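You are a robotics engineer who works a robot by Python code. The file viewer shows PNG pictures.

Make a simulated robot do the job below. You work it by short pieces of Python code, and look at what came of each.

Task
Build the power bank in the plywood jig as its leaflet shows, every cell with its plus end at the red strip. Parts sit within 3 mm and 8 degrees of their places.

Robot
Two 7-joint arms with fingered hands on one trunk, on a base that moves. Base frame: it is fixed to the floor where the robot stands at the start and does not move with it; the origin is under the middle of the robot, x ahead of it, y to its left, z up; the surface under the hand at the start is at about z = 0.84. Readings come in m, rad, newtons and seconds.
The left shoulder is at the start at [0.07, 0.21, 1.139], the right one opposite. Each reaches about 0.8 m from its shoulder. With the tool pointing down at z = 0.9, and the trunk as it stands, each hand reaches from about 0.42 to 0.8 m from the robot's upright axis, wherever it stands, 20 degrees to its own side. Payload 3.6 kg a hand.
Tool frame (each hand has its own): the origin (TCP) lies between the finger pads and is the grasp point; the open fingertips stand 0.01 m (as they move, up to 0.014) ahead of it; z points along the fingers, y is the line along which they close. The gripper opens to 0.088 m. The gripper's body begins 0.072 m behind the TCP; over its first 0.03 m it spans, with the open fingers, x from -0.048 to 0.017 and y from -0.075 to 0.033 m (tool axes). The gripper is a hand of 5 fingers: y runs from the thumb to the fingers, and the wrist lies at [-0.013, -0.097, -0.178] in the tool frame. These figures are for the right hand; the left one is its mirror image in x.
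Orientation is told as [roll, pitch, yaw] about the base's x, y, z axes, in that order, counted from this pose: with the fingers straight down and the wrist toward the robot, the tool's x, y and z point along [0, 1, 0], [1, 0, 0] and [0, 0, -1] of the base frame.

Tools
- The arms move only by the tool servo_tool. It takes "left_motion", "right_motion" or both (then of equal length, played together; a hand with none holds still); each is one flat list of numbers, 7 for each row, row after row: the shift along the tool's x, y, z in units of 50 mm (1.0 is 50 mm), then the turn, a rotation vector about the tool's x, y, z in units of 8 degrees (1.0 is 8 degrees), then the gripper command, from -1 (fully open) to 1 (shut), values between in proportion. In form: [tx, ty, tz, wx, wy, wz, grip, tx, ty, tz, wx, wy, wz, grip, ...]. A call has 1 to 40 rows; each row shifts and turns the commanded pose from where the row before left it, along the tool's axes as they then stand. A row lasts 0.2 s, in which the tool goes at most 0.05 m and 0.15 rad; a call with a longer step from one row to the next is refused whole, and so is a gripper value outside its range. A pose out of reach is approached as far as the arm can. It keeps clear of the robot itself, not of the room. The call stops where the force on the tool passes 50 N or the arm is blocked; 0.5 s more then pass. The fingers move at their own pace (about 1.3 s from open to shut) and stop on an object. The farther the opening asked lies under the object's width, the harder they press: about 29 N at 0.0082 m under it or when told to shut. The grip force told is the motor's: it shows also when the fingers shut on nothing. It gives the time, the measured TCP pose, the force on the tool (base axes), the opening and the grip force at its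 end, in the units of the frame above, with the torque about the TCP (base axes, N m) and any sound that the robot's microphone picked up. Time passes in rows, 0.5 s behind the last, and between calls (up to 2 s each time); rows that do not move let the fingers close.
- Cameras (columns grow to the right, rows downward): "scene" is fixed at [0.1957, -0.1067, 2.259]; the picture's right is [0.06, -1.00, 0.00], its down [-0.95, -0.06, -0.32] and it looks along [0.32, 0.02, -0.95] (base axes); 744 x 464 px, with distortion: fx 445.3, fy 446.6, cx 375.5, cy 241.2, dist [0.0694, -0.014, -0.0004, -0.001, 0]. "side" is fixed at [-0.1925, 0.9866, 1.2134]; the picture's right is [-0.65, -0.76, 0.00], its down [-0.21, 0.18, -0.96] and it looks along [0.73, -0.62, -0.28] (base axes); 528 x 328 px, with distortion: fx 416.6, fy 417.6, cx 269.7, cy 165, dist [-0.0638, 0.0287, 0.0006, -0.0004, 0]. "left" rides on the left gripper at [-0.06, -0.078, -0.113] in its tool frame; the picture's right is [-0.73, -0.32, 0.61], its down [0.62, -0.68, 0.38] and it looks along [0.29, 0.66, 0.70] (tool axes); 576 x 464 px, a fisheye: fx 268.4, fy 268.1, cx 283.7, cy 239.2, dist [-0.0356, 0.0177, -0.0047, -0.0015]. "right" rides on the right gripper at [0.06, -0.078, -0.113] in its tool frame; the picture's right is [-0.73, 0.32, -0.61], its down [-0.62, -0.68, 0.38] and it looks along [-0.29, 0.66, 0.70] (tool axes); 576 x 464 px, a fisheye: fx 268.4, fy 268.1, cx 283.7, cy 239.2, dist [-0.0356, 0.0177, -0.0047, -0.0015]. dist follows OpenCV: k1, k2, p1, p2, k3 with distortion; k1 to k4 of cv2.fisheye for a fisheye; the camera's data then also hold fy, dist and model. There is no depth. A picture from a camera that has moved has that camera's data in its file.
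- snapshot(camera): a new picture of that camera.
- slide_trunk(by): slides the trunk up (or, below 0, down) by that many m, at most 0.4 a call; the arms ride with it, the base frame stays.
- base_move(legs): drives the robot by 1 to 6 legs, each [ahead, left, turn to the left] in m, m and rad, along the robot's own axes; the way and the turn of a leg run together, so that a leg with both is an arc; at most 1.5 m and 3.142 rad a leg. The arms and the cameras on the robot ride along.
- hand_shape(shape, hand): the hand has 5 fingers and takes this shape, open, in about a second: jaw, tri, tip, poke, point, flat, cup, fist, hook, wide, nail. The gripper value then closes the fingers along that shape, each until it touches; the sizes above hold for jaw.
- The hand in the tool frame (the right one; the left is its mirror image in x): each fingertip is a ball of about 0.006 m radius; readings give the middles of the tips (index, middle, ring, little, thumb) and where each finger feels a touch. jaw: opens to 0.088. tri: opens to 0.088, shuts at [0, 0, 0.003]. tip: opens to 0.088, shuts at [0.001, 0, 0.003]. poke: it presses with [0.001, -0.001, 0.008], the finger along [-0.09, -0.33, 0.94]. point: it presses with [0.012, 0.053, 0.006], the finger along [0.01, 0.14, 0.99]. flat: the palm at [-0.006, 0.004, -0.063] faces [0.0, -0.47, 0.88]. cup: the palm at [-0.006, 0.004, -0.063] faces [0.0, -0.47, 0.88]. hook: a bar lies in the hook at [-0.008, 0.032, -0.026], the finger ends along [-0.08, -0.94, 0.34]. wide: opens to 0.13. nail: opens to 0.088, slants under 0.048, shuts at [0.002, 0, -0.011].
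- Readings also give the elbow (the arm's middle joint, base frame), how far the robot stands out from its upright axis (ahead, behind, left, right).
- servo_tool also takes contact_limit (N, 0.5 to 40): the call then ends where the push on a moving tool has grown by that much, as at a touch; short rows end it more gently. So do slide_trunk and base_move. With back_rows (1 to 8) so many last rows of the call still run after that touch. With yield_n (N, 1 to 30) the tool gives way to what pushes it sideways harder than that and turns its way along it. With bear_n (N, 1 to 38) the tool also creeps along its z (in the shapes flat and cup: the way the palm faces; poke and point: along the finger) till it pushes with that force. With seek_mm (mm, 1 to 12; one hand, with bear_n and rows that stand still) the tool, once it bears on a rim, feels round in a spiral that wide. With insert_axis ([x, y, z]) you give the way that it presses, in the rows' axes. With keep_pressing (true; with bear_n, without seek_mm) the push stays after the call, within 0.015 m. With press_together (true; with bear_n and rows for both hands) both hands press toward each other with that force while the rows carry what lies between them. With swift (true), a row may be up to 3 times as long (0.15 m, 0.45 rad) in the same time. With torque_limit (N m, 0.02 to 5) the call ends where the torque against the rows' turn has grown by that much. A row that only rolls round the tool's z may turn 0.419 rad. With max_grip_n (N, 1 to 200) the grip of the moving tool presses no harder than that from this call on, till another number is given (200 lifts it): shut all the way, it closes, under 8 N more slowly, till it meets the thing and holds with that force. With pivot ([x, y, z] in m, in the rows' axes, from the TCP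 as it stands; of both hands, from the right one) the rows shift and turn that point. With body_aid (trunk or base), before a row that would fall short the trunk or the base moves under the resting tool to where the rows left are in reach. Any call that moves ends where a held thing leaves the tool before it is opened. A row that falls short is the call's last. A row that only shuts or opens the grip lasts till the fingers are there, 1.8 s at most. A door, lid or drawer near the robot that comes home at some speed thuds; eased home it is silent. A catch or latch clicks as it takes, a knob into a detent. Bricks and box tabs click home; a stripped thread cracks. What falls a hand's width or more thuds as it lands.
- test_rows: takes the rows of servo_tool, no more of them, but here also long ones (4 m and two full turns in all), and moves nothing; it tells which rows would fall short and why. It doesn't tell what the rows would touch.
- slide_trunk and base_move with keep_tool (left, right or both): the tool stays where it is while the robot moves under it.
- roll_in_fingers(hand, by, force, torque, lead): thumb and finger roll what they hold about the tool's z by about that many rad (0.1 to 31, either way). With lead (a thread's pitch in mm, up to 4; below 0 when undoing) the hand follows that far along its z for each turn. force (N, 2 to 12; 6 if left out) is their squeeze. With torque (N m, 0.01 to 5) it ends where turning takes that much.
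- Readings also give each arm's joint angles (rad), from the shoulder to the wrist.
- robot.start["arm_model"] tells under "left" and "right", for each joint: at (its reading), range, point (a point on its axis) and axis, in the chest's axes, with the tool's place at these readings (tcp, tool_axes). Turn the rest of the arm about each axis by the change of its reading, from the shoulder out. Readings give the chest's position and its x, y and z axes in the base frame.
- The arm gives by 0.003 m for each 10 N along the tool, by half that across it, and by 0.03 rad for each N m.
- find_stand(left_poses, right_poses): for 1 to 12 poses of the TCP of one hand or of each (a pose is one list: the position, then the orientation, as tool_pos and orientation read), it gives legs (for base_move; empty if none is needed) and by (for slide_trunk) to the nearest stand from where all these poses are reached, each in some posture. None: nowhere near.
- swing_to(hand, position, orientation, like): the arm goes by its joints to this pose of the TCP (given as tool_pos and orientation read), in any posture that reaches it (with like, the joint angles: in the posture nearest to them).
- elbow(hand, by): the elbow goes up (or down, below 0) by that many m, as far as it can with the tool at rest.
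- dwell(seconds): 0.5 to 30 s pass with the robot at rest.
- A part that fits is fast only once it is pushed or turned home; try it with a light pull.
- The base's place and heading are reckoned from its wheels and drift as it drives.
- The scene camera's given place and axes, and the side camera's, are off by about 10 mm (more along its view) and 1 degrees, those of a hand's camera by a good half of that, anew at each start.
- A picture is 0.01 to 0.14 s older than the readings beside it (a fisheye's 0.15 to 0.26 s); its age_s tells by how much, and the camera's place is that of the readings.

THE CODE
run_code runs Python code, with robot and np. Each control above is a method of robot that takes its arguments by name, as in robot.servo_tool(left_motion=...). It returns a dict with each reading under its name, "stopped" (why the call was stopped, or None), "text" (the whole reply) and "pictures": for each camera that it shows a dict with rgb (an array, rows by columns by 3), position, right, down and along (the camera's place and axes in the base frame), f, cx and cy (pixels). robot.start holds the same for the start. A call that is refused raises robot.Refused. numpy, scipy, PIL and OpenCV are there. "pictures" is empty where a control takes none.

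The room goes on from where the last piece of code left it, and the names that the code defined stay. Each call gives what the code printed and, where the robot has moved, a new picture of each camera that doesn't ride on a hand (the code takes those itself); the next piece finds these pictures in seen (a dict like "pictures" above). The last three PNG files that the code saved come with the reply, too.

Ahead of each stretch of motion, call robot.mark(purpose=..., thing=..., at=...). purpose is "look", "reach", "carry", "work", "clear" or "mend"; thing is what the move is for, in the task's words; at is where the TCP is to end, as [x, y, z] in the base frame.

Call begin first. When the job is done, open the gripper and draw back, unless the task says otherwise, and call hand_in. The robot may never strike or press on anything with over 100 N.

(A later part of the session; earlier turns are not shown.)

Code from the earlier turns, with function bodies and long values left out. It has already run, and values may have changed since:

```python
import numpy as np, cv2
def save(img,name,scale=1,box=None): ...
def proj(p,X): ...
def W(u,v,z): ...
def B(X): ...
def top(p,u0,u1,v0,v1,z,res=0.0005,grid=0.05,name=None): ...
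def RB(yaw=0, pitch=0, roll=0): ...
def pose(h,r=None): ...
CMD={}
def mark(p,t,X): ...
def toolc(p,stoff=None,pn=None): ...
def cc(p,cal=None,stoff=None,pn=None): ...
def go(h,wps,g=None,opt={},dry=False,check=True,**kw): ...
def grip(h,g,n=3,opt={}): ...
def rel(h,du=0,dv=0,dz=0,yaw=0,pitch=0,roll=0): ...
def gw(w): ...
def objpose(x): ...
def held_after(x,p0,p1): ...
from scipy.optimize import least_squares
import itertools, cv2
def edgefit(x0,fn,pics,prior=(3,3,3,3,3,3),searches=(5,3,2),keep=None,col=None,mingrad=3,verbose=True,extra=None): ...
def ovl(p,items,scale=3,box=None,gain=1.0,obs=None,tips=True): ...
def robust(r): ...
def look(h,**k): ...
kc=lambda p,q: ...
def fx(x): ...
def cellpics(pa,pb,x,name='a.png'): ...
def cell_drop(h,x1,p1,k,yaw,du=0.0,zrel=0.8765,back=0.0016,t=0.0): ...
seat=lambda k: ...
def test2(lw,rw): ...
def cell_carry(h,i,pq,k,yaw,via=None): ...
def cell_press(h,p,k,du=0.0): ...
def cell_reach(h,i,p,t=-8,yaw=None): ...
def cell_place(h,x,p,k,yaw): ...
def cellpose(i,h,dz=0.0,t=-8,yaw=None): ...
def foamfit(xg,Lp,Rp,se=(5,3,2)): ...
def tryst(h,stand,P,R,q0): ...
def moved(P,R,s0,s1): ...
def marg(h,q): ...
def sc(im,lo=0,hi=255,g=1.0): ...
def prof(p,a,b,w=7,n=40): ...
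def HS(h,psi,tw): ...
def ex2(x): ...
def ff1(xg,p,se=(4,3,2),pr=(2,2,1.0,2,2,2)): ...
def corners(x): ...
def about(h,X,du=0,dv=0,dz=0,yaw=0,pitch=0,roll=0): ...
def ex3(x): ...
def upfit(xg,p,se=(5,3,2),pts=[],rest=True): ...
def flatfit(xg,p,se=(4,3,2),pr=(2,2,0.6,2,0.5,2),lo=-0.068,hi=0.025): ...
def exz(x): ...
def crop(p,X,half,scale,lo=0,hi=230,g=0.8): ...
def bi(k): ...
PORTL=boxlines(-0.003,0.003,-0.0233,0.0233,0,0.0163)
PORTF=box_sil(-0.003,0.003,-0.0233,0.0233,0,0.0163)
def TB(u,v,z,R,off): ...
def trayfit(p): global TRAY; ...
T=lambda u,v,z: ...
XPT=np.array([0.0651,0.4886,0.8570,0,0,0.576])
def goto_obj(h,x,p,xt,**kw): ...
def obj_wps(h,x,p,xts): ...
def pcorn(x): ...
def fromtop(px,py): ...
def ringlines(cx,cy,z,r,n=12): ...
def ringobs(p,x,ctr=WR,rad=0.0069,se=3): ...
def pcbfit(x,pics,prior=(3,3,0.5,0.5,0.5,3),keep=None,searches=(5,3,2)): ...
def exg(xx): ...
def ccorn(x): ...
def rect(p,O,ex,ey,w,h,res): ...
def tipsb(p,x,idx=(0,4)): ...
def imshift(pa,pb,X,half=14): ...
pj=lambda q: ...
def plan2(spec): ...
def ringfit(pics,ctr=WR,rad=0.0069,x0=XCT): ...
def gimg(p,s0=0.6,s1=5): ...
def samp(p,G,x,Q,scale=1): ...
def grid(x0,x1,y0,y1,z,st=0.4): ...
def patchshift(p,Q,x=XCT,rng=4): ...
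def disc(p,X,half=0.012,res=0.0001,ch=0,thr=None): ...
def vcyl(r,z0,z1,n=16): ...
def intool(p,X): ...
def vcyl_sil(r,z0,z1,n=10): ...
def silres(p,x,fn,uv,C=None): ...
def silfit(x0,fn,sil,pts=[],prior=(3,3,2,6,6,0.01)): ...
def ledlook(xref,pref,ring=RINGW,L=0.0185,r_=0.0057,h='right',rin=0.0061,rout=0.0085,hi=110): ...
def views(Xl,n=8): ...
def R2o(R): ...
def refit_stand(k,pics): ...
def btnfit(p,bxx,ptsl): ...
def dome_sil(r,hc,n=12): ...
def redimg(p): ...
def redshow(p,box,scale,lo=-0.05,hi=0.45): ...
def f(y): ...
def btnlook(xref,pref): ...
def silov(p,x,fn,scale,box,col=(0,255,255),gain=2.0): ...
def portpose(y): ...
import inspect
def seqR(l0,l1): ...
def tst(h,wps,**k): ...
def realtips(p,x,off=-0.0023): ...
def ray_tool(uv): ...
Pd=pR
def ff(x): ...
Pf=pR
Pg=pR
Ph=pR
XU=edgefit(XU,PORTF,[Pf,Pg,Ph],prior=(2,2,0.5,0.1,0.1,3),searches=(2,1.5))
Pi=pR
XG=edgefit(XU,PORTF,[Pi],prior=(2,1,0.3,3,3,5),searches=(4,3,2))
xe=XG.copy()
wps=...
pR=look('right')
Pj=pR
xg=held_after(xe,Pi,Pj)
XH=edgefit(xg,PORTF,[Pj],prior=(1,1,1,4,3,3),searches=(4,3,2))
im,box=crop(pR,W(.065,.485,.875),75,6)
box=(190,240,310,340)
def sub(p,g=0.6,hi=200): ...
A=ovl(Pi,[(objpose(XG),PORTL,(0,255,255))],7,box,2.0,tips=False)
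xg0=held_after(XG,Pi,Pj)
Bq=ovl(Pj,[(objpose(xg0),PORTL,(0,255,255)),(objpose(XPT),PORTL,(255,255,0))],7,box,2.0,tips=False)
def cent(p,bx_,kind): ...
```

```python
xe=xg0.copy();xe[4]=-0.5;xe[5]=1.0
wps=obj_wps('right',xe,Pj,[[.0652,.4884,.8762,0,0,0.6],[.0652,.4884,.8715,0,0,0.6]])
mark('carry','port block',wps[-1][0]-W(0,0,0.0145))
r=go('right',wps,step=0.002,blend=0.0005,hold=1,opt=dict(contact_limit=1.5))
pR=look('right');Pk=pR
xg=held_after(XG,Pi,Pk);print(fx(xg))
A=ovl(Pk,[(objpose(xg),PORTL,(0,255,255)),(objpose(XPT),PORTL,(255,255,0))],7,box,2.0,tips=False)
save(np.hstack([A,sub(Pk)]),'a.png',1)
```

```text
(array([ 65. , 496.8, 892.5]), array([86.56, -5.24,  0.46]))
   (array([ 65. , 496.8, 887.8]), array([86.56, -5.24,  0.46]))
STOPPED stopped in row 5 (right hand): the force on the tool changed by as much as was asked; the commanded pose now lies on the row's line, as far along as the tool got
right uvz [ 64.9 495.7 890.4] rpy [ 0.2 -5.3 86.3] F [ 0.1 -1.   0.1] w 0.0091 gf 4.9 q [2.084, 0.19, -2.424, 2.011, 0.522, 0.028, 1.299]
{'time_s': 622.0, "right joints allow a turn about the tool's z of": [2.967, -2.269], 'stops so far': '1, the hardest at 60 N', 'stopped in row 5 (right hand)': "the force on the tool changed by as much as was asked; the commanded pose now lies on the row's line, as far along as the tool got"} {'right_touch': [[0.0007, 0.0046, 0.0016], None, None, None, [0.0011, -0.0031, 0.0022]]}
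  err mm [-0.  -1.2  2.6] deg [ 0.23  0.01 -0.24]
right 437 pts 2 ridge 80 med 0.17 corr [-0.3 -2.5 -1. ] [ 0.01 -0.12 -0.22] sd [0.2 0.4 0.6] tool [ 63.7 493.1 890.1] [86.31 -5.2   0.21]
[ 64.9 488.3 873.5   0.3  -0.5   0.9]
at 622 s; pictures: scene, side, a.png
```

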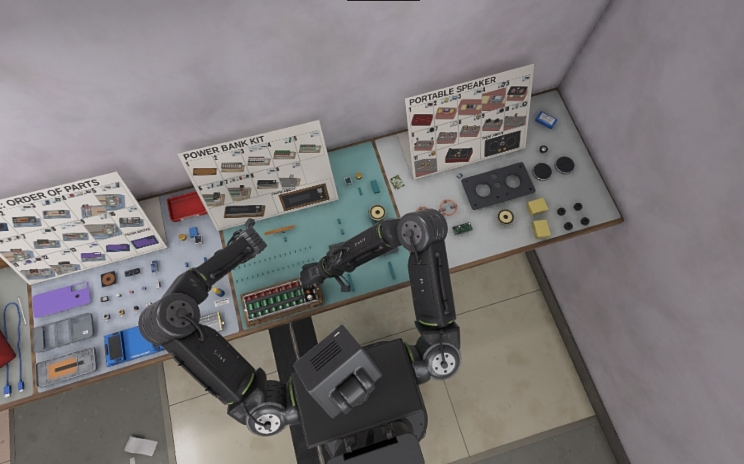

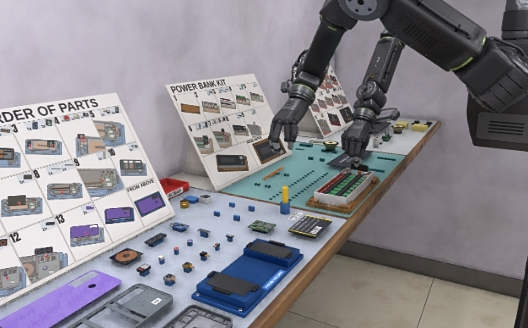

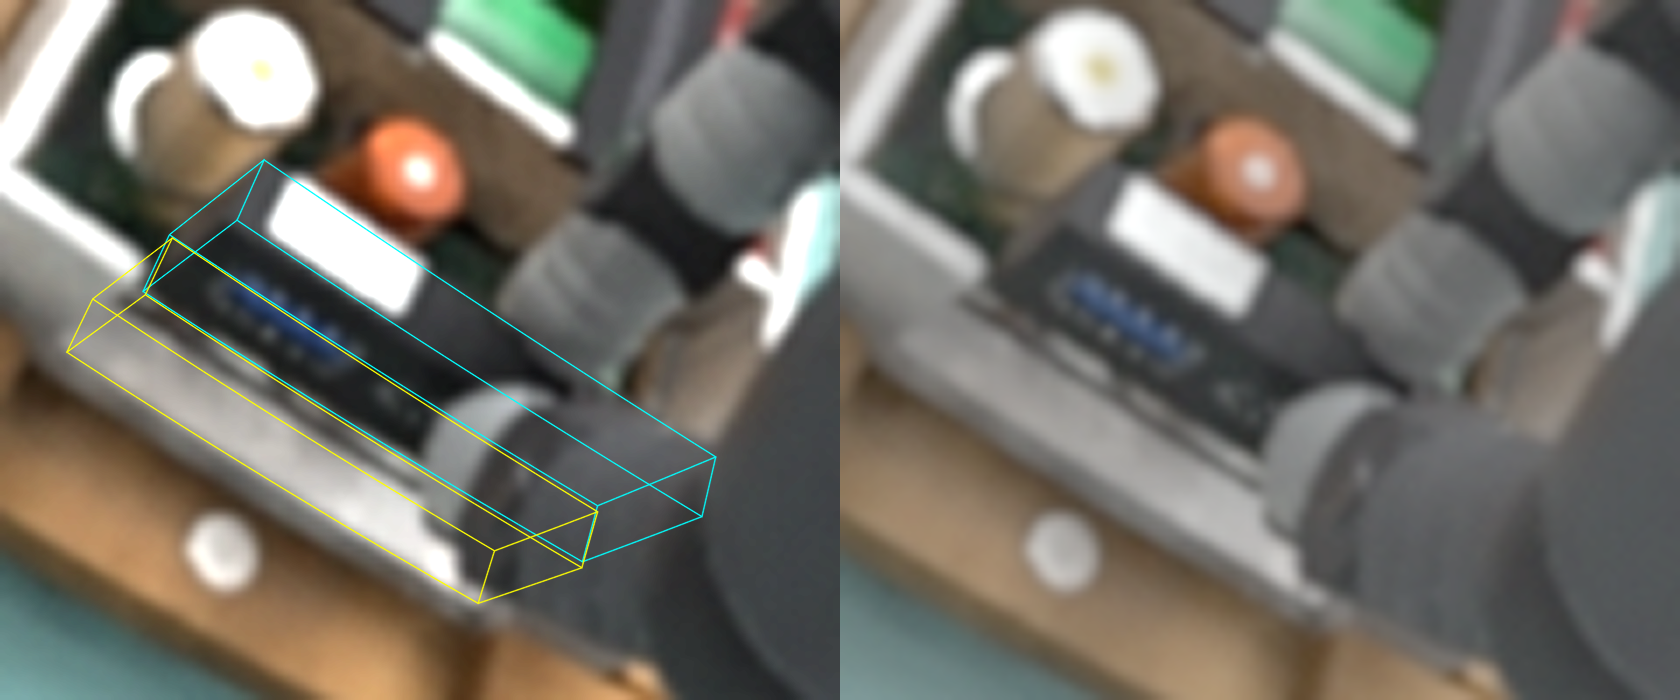

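```python
def topf(p,u0,u1,v0,v1,z,res=0.00004,grid=0.002,lo=10,hi=200,g=0.6):
    q=cc(p);q['rgb']=sc(p['rgb'],lo,hi,g);return top(q,u0,u1,v0,v1,z,res,grid)
a=np.hstack([topf(p,.058,.072,.458,.472,.8737) for p in (Pk,Pj,Ph,Pg)])
b=np.hstack([topf(p,.058,.072,.504,.518,.8737) for p in (Pd,Pf,Ph,Pg)])
save(np.vstack([a,b]),'a.png',1)
```

```text
at 622 s; pictures: a.png
```

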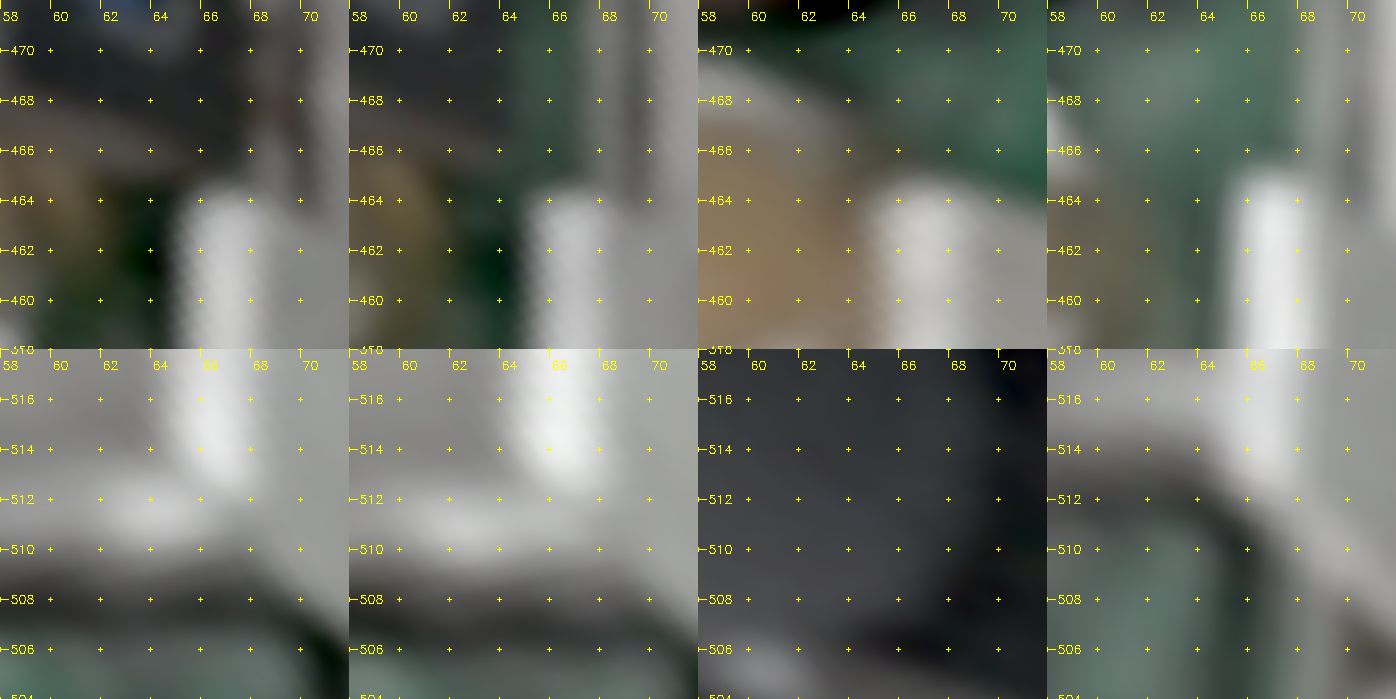

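```python
wp=[rel('right',0.0002,-0.0009,0.0002),rel('right',0.0002,-0.0009,-0.006)]
r=go('right',wp,step=0.001,blend=0.0001,hold=1,opt=dict(contact_limit=2.0))
pR=look('right');Pl=pR
xg=held_after(XG,Pi,Pl);print(fx(xg))
A=ovl(Pl,[(objpose(xg),PORTL,(0,255,255)),(objpose(XPT),PORTL,(255,255,0))],7,box,2.0,tips=False)
save(np.hstack([A,sub(Pl)]),'a.png',1)
```

```text
STOPPED stopped in row 9 (right hand): the force on the tool changed by as much as was asked; the commanded pose now lies on the row's line, as far along as the tool got
right uvz [ 65.8 495.4 887.7] rpy [ 0.3 -5.4 86.4] F [-0.4 -1.6  0.3] w 0.009 gf 5.4 q [2.072, 0.194, -2.423, 2.014, 0.518, 0.019, 1.292]
{'time_s': 624.2, "right joints allow a turn about the tool's z of": [2.967, -2.443], 'stops so far': '1, the hardest at 60 N', 'stopped in row 9 (right hand)': "the force on the tool changed by as much as was asked; the commanded pose now lies on the row's line, as far along as the tool got"} {'right_touch': [[0.0014, 0.0033, 0.0018], None, None, None, [0.0025, -0.0034, 0.0019]]}
  err mm [0.6 0.6 3.3] deg [-0.05  0.12  0.06]
right 438 pts 2 ridge 78 med 0.18 corr [-0.8 -2.6 -0.6] [ 0.02 -0.12 -0.19] sd [0.2 0.4 0.6] tool [ 64.1 491.7 886.8] [86.32 -5.21  0.24]
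[ 65.2 486.8 870.2   0.3  -0.5   0.9]
at 624 s; pictures: scene, side, a.png
```

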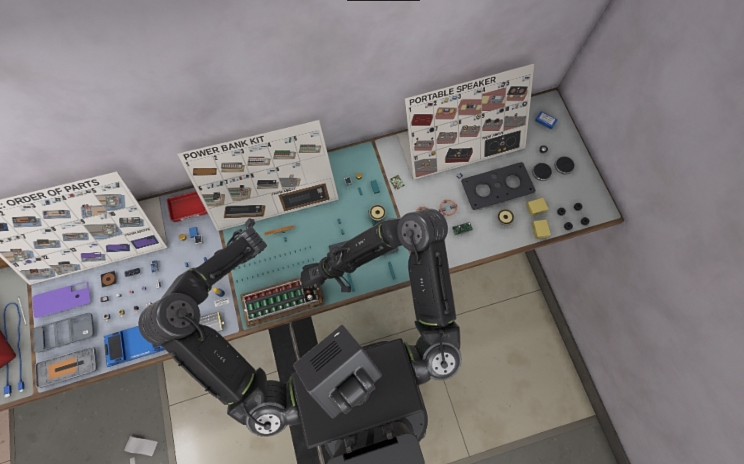

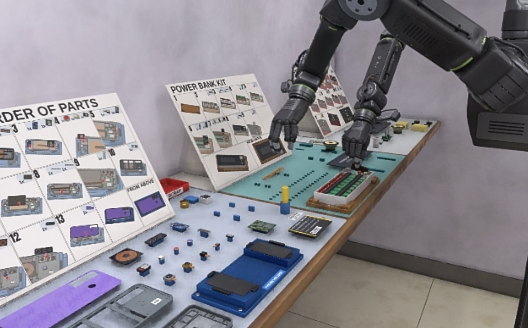

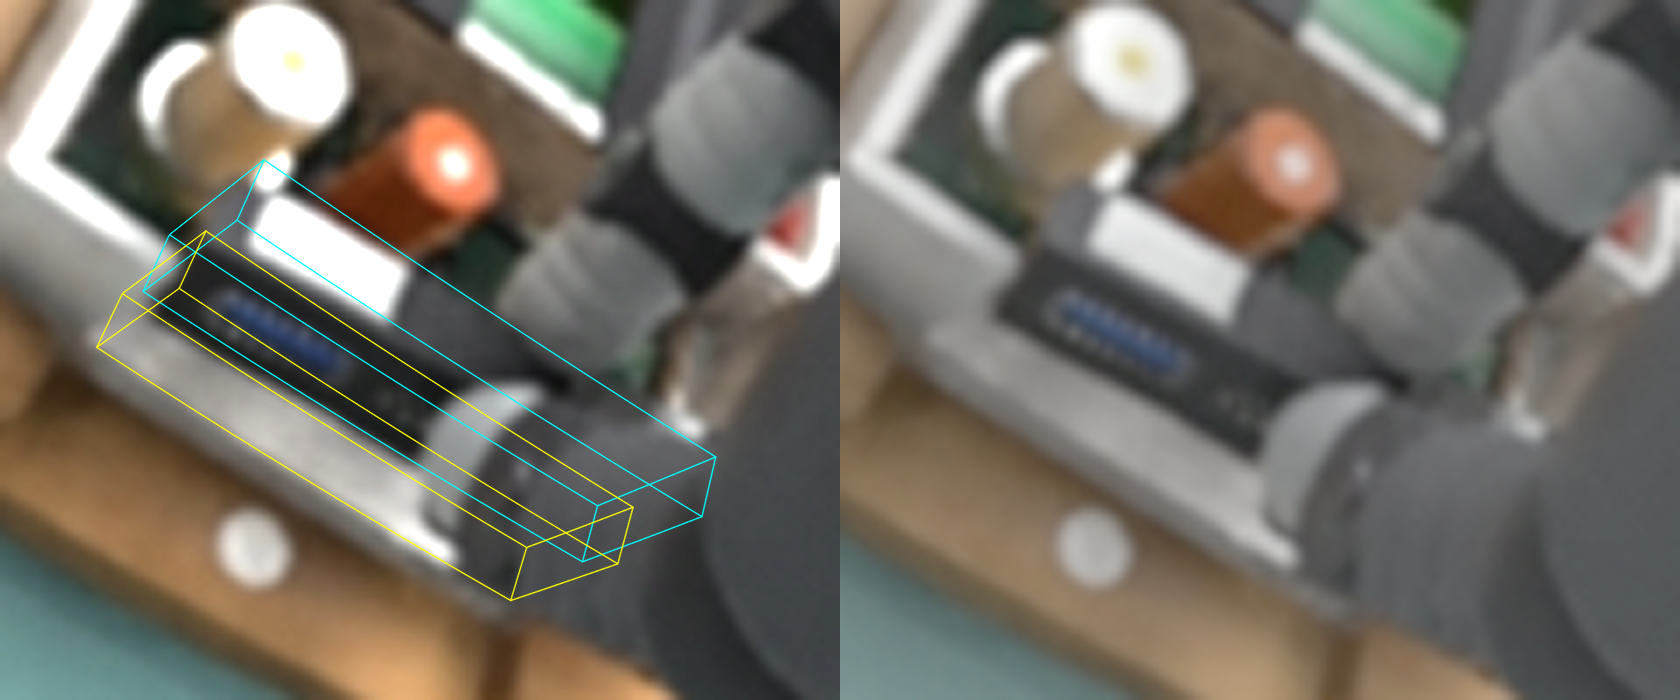

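```python
from scipy.ndimage import map_coordinates,gaussian_filter
def samp(p,X,sig=0.0,c=None):
    uv=np.array(proj(c or cc(p),X)).reshape(-1,2);key='g%.1f'%sig
    if key not in p: p[key]=np.sqrt(np.stack([gaussian_filter(p['f32'][...,k],sig) if sig else p['f32'][...,k] for k in range(3)],-1))
    return np.stack([map_coordinates(p[key][...,k],[uv[:,1],uv[:,0]],order=1,mode='nearest') for k in range(3)],-1)
def photofit(xr,pr,x0,p,pts,priorfn,sigs=(1.5,0.7)):
    O,R=objpose(xr);x=np.array(x0,float);c=cc(p)
    for sig in sigs:
        ref=samp(pr,O+pts@R.T,sig);ref=(ref-ref.mean())/ref.std()
        def f(x):
            O2,R2_=objpose(x);s=samp(p,O2+pts@R2_.T,sig,c);s=(s-s.mean())/s.std()
            return np.r_[robust((s-ref).ravel()/0.15)*np.sqrt(60/s.size),priorfn(x)]
        s=least_squares(f,x,x_scale=[1e-3]*3+[1]*3,diff_step=None,method='trf',jac=lambda x:np.stack([(f(x+d)-f(x-d))/(2*d.sum()) for d in np.diag([1e-4]*3+[0.2]*3)],1));x=s.x
    print('photofit',fx(x),'cost',round(s.cost,1),'sd',np.round(np.sqrt(np.diag(np.linalg.inv(s.jac.T@s.jac)))*[1e3,1e3,1e3,1,1,1],2));return x
PPTS=np.array([(x,y,0.0163) for x in np.arange(-.0022,.0031,.0007) for y in np.arange(-.0222,0.0,.0007)]+[(.003,y,z) for z in np.arange(.001,.016,.0007) for y in np.arange(-.0222,-.002,.0007)])
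O,Ro=objpose(XG);Pt_,Rt_=toolc(Pi);PIN=Ro.T@(Pt_+Rt_@np.array([-.0018,-.001,.0028])-O);print(PIN)
def portfit(p,x0=None):
    xg=held_after(XG,Pi,p);Og,Rg_=objpose(xg);pin=Og+Rg_@PIN
    def pr(x):
        O,R=objpose(x);return np.r_[B(O+R@PIN-pin)/np.array([.0004,.0006,.0007]),(x[3]-xg[3])/15,(x[4:]-xg[4:])/3]
    x=photofit(XG,Pi,xg if x0 is None else x0,p,PPTS,pr);pcorn(x);return x
xk=portfit(Pk)
x0=xg.copy();x0[3]=9;x0[1]+=.002;x0[2]-=.001
xl=portfit(Pl,x0)
save(ovl(Pl,[(objpose(xl),PORTL,(0,255,255))],7,box,2.0,tips=False),'a.png',1)
```

```text
[-0.00009852  0.00666138  0.01369798]
photofit [ 64.6 488.5 873.4   2.4  -0.7  -0.5] cost 17.6 sd [0.33 0.55 0.49 1.37 0.85 1.21]
[[64.4, 465.2, 872.5], [64.8, 511.8, 874.4], [64.2, 464.6, 888.7], [64.6, 511.1, 890.7]]
photofit [ 64.8 488.6 869.9   9.1  -0.4   0.5] cost 16.8 sd [0.3  0.51 0.47 1.44 0.68 1.13]
[[65.1, 465.6, 866.1], [64.6, 511.6, 873.6], [65.0, 463.0, 882.2], [64.5, 509.0, 889.6]]
at 624 s; pictures: a.png
```

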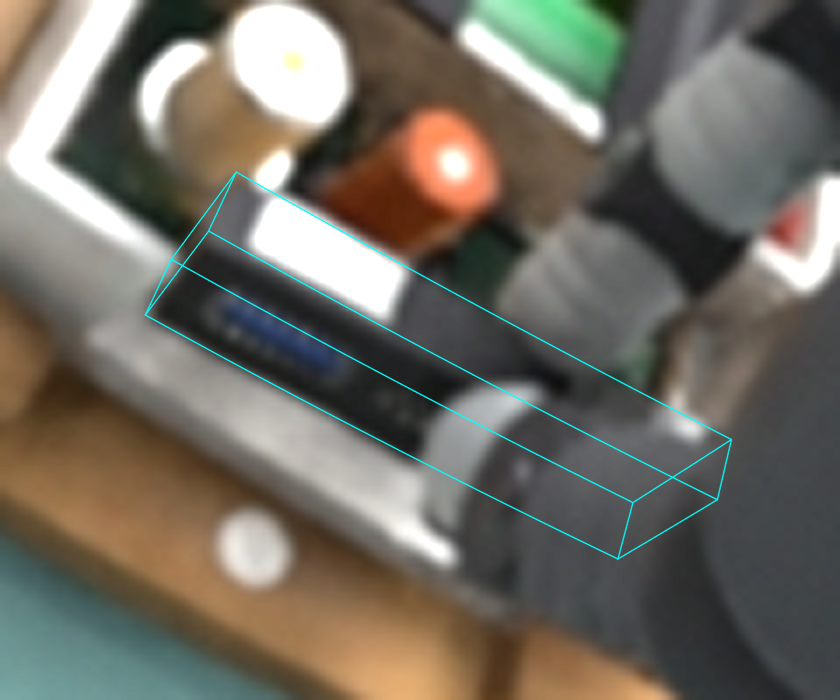

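```python
wps=obj_wps('right',xl,Pl,[[.0651,.4879,.8729,3.3,0,0.6],[.0651,.4876,.8729,2.8,0,0.6]])
mark('mend','port block',wps[-1][0])
r=go('right',wps,step=0.0015,astep=0.04,blend=0.0002,hold=1)
pR=look('right');Pm_=pR
xm=portfit(pR,held_after(xl,Pl,pR))
save(np.hstack([ovl(pR,[(objpose(xm),PORTL,(0,255,255))],7,box,2.0,tips=False),sub(pR)]),'a.png',1)
```

```text
(array([ 66.2, 496.4, 890.4]), array([85.89, -5.31,  6.17]))
   (array([ 66.2, 496.2, 890.3]), array([85.84, -5.27,  6.67]))
right uvz [ 65.8 495.7 890.7] rpy [ 7.  -5.3 85.8] F [-0.4 -0.5  0.7] w 0.0088 gf 5.6 q [2.093, 0.154, -2.477, 1.937, 0.555, 0.192, 1.349]
{'time_s': 625.4, "right joints allow a turn about the tool's z of": [2.967, -1.745], 'stops so far': '1, the hardest at 60 N'} {'right_touch': [[0.0007, 0.0035, 0.0025], None, None, None, [0.002, -0.0047, 0.0017]]}
  err mm [-0.3 -0.5  0.4] deg [-0.31  0.08  0.01]
right 439 pts 2 ridge 79 med 0.16 corr [-0.3 -2.3 -0.9] [-0.01 -0.13 -0.11] sd [0.2 0.4 0.7] tool [ 65.  493.7 889.8] [85.78 -5.33  6.89]
photofit [ 65.7 488.8 872.7   3.7   1.1   0.4] cost 18.5 sd [0.33 0.61 0.51 1.81 0.82 1.28]
[[65.8, 465.6, 871.2], [65.5, 512.1, 874.2], [66.1, 464.5, 887.4], [65.9, 511.0, 890.4]]
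at 625 s; pictures: scene, side, a.png
```

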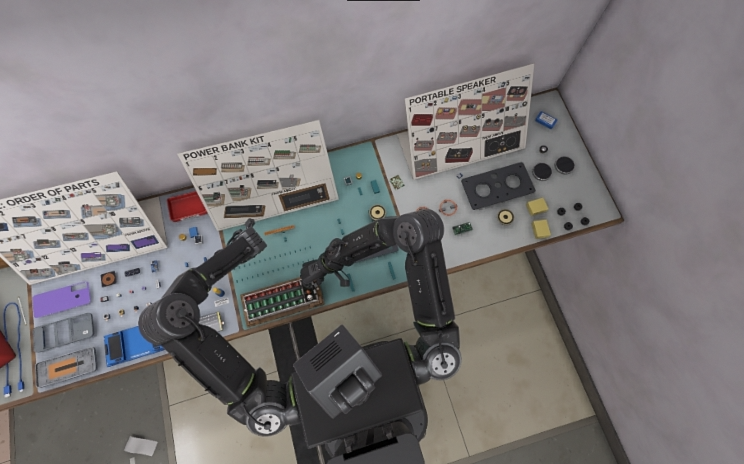

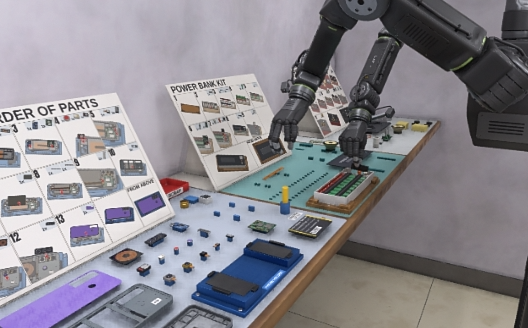

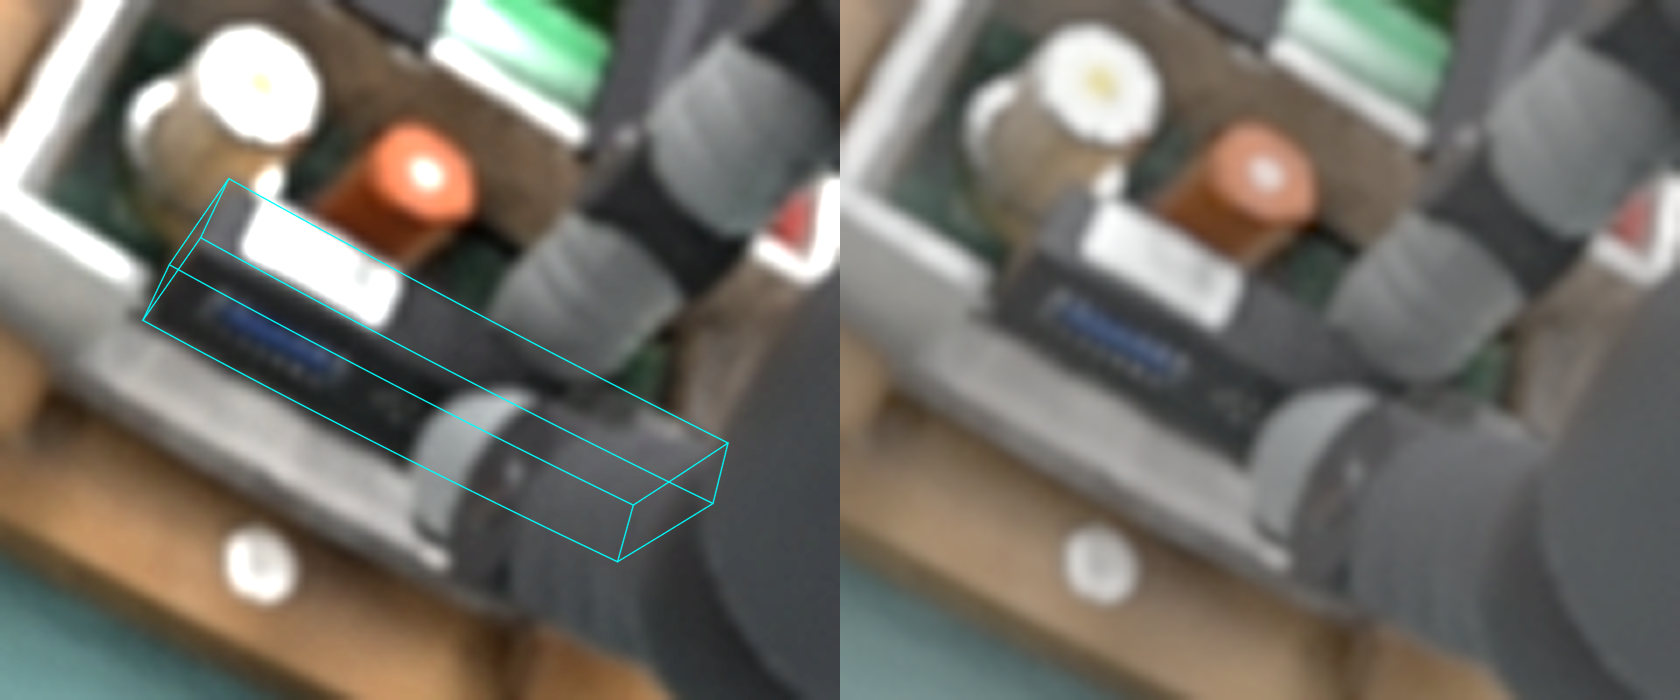

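```python
wps=obj_wps('right',xm,Pm_,[[.0653,.4871,.8730,3.0,0.5,0.5],[.0653,.4871,.8705,2.2,0.5,0.5],[.0652,.4876,.866,0.8,0.3,0.5]])
mark('carry','port block',wps[-1][0]-W(0,0,0.009))
r=go('right',wps,step=0.001,astep=0.04,blend=0.0001,hold=1,opt=dict(contact_limit=3))
pR=look('right');Pn=pR
xn=portfit(pR,held_after(xm,Pm_,pR))
save(np.hstack([ovl(pR,[(objpose(xn),PORTL,(0,255,255))],7,box,2.0,tips=False),sub(pR)]),'a.png',1)
```

```text
(array([ 65.2, 494.2, 891. ]), array([85.89, -4.66,  7.66]))
   (array([ 65.2, 494.4, 888.4]), array([85.83, -4.6 ,  8.46]))
   (array([ 65.1, 495.3, 883.7]), array([85.74, -4.28,  9.85]))
right uvz [ 64.9 495.7 881.9] rpy [ 9.5 -4.1 85.7] F [-0.2 -0.2  0.5] w 0.0086 gf 5.0 q [2.079, 0.126, -2.491, 1.894, 0.492, 0.243, 1.447]
{'time_s': 628.0, "right joints allow a turn about the tool's z of": [2.967, -1.571], 'stops so far': '1, the hardest at 60 N'} {'right_touch': [[0.0008, 0.0026, 0.0022], None, None, None, [0.0006, -0.0044, 0.0014]]}
  err mm [-0.1  0.4 -1.8] deg [ 0.32 -0.18 -0.11]
no matches
right 440 pts 0 ridge 82 med 0.12 corr [-1.6 -2.1 -0.3] [-0.17 -0.11 -0.09] sd [0.2 0.4 0.7] tool [ 64.  493.5 883.3] [85.67 -3.99  9.55]
photofit [ 64.7 487.5 866.5  -1.8   1.4   0.5] cost 12.8 sd [0.31 0.48 0.52 1.39 0.75 1.06]
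[[64.9, 464.2, 867.2], [64.4, 510.8, 865.8], [65.3, 464.7, 883.5], [64.8, 511.3, 882.1]]
at 628 s; pictures: scene, side, a.png
```

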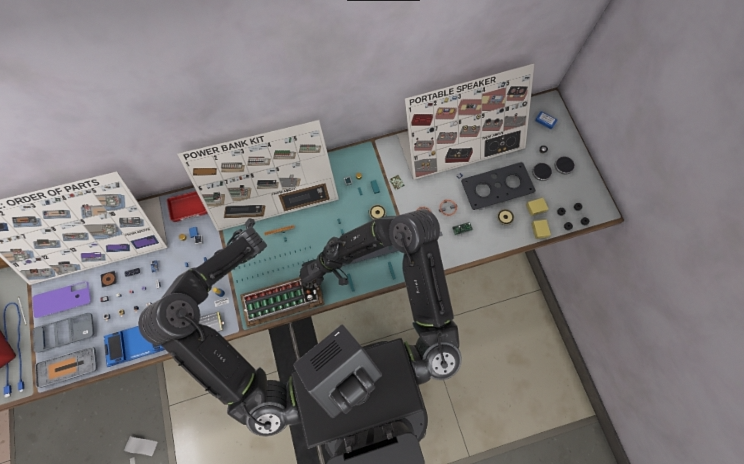

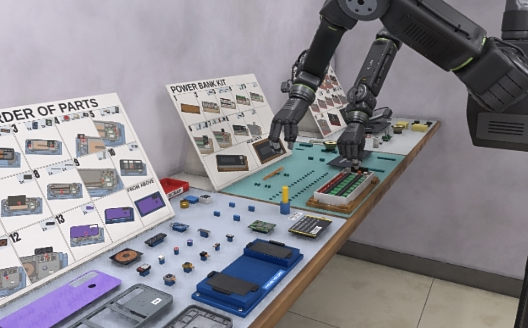

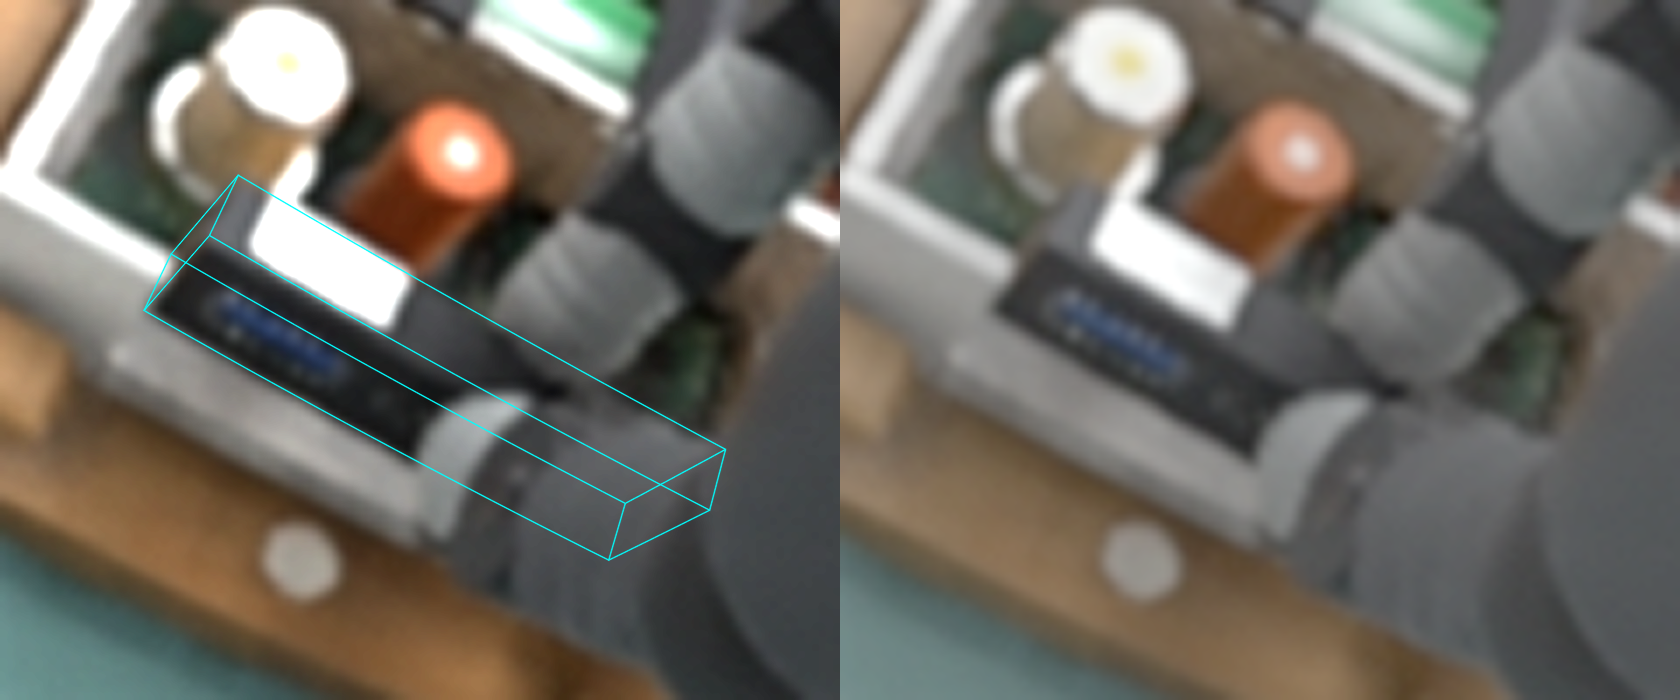

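```python
xe=xn.copy();xe[3]=-1.0;xe[4]=1.0
wps=obj_wps('right',xe,Pn,[[.0652,.4881,.862,0,0,0.55],[.0652,.4881,.8535,0,0,0.55]])
mark('work','port block',wps[-1][0]+W(0,0,0.0035))
r=go('right',wps,step=0.002,astep=0.04,blend=0.0005,opt=dict(contact_limit=6))
print([l for l in r['text'].split('\n') if 'sound' in l or 'snap' in l or 'hear' in l])
pR=look('right');Po=pR
xo=portfit(pR,held_after(xn,Pn,pR))
save(np.hstack([ovl(pR,[(objpose(xo),PORTL,(0,255,255)),(objpose(XPT),PORTL,(255,255,0))],7,box,2.0,tips=False),sub(pR)]),'a.png',1)
```

```text
(array([ 65.2, 496. , 877.5]), array([85.73, -3.21,  8.43]))
   (array([ 65.2, 496. , 869. ]), array([85.73, -3.21,  8.43]))
right uvz [ 64.1 496.2 872.4] rpy [ 8.7 -3.4 85.7] F [-0.1  0.6  6.1] w 0.0089 gf 5.4 q [2.056, 0.113, -2.494, 1.888, 0.487, 0.215, 1.438]
{'time_s': 629.8, "right joints allow a turn about the tool's z of": [2.967, -1.571], 'heard': 'snap', 'stops so far': '1, the hardest at 60 N'} {'right_touch': [[0.0008, 0.0027, 0.0018], None, None, None, [0.0019, -0.0047, 0.0013]]}
  err mm [-1.1  0.2  3.4] deg [-0.21  0.24 -0.06]
['heard: snap']
right 441 pts 3 ridge 84 med 0.16 corr [-1.2 -1.8  1. ] [-0.1  -0.02 -0.16] sd [0.2 0.3 0.5] tool [ 63.9 493.4 873.9] [85.71 -3.21  8.71]
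photofit [ 65.2 487.5 857.8  -2.3  -1.2   0.3] cost 14.6 sd [0.33 0.56 0.53 1.63 0.87 1.24]
[[65.3, 464.2, 858.7], [65.1, 510.8, 856.8], [65.0, 464.9, 875.0], [64.8, 511.5, 873.1]]
at 630 s; pictures: scene, side, a.png
```

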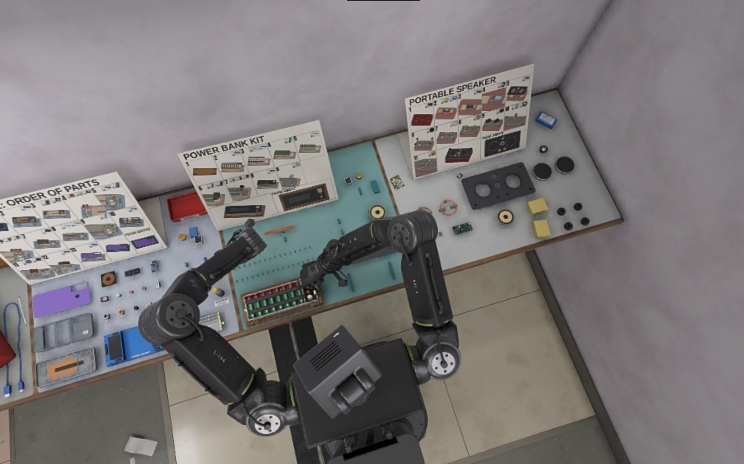

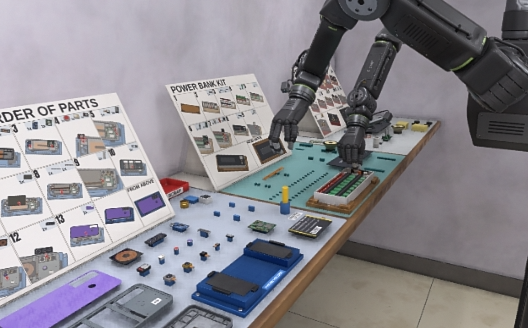

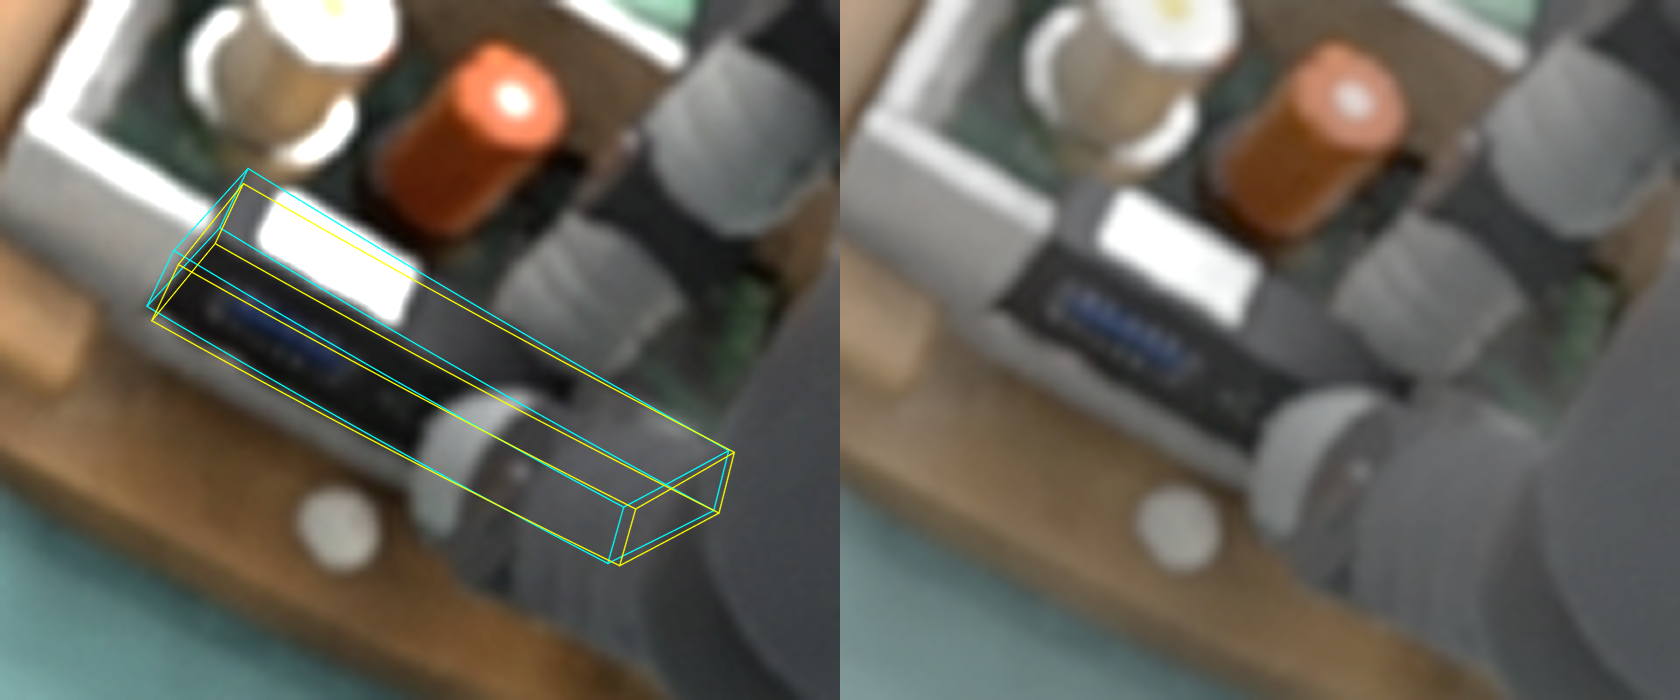

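```python
mark('clear','port block',W(.064,.496,.892))
CMD['right']=pose('right')
r=go('right',[rel('right',0.0004,0,0.0)],g=gw(0.0135),nmin=3,hold=1)
r=go('right',[rel('right',0,0.0005,0.008),rel('right',-0.001,0.0005,0.02)],step=0.008,blend=0.002)
mark('reach','red button',W(.0432,.4835,.893))
r=go('right',[(W(.054,.489,.897),RB(86,-1,4)),(W(.0432,.4835,.894),RB(86))],g=1.0,gspan=(0.1,0.8),step=0.008,blend=0.005,hold=2,opt=dict(max_grip_n=5))
pR=look('right');Pp=pR
print(pR['tips'][[0,4]],realtips(pR,np.array([.0445,.48215,.879,0,0,0])))
box=(170,200,330,360)
save(ovl(pR,[(objpose(XPT),PORTL,(255,255,0)),(objpose(np.array([.0445,.48215,.879,0,0,0])),ringlines(0.0045,0) if 0 else [],(0,255,255))],6,box,1.3),'a.png',1)
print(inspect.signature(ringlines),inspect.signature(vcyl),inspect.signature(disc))
```

```text
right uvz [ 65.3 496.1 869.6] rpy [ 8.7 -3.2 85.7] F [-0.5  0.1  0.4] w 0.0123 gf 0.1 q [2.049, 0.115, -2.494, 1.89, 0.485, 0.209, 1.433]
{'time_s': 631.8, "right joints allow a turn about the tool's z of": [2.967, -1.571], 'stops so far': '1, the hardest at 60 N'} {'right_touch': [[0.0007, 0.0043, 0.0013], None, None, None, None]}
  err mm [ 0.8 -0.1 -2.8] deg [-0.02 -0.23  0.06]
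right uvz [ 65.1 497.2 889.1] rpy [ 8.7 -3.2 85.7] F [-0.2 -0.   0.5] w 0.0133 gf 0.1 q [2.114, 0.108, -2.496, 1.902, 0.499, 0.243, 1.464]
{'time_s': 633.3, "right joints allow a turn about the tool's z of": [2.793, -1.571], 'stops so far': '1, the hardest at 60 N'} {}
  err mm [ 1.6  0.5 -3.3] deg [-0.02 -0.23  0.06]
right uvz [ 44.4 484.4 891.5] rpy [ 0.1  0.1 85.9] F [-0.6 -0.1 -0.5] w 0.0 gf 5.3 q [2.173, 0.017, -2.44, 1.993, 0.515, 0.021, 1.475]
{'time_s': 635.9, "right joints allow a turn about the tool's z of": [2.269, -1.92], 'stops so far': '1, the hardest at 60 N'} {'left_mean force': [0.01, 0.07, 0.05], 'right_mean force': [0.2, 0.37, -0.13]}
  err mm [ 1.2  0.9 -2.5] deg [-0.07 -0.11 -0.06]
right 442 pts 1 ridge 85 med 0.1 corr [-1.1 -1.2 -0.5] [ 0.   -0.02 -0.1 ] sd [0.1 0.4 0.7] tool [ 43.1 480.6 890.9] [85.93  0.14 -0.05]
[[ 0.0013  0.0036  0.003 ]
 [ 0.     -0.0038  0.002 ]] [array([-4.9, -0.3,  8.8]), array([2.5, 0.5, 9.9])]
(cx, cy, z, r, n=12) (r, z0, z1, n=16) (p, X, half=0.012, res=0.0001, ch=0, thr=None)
at 636 s; pictures: scene, side, a.png
```

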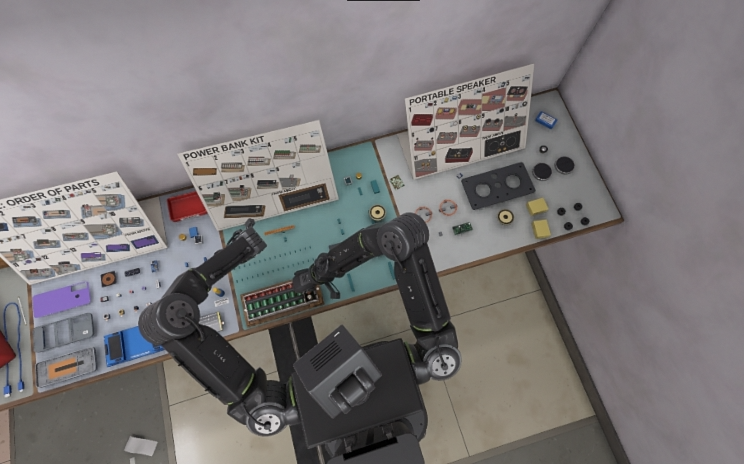

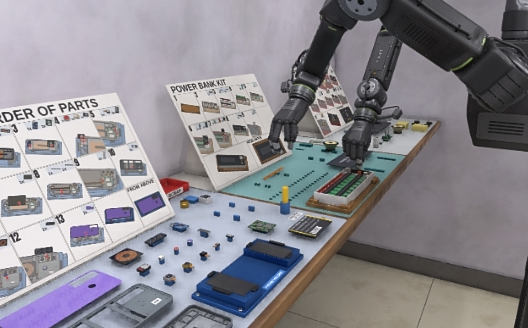

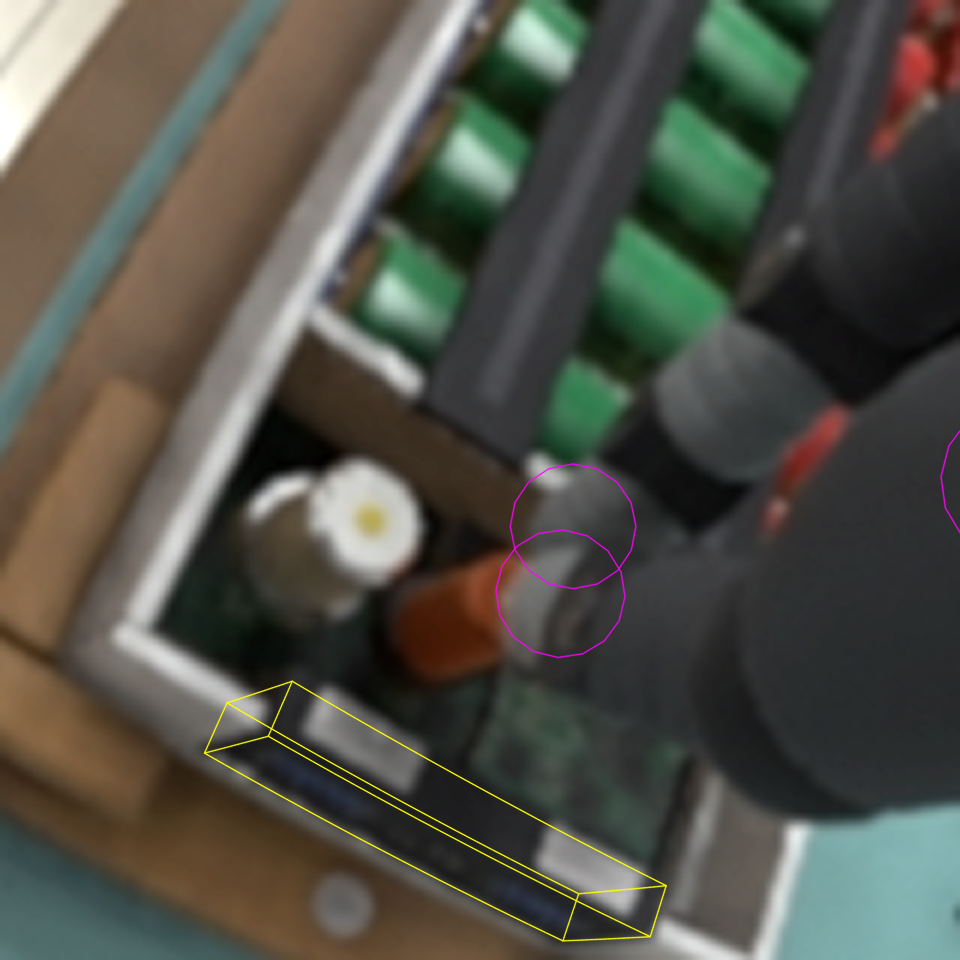

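```python
CMD['right']=pose('right')
wp=[rel('right',0.0016,0,-0.0005),rel('right',0.0016,0,-0.008)]
mark('work','red button',wp[-1][0]+W(0,0,0.003))
r=go('right',wp,step=0.0015,blend=0.0002,opt=dict(contact_limit=7))
pR=look('right');Pq=pR
print(realtips(pR,np.array([.0445,.48215,.879,0,0,0])))
save(ovl(pR,[(objpose(XPT),PORTL,(255,255,0))],6,box,1.3),'a.png',1)
```

```text
right uvz [ 46.6 482.8 885.9] rpy [-0.1  0.  86. ] F [-0.6 -1.   6.7] w 0.0 gf 4.7 q [2.15, 0.028, -2.44, 1.993, 0.506, 0.009, 1.463]
{'time_s': 637.7, "right joints allow a turn about the tool's z of": [2.269, -1.92], 'stops so far': '1, the hardest at 60 N'} {'right_touch': [[0.0016, 0.0026, 0.0076], None, None, None, None]}
  err mm [ 0.7 -1.7  2.4] deg [0.12 0.11 0.06]
right 443 pts 1 ridge 85 med 0.1 corr [ 0.  -2.1 -1. ] [-0.02 -0.05 -0.19] sd [0.1 0.4 0.7] tool [ 45.4 480.6 885.5] [85.97  0.07  0.04]
[array([-2.6, -0.3,  3.4]), array([4.9, 0.5, 4.5])]
at 638 s; pictures: scene, side, a.png
```

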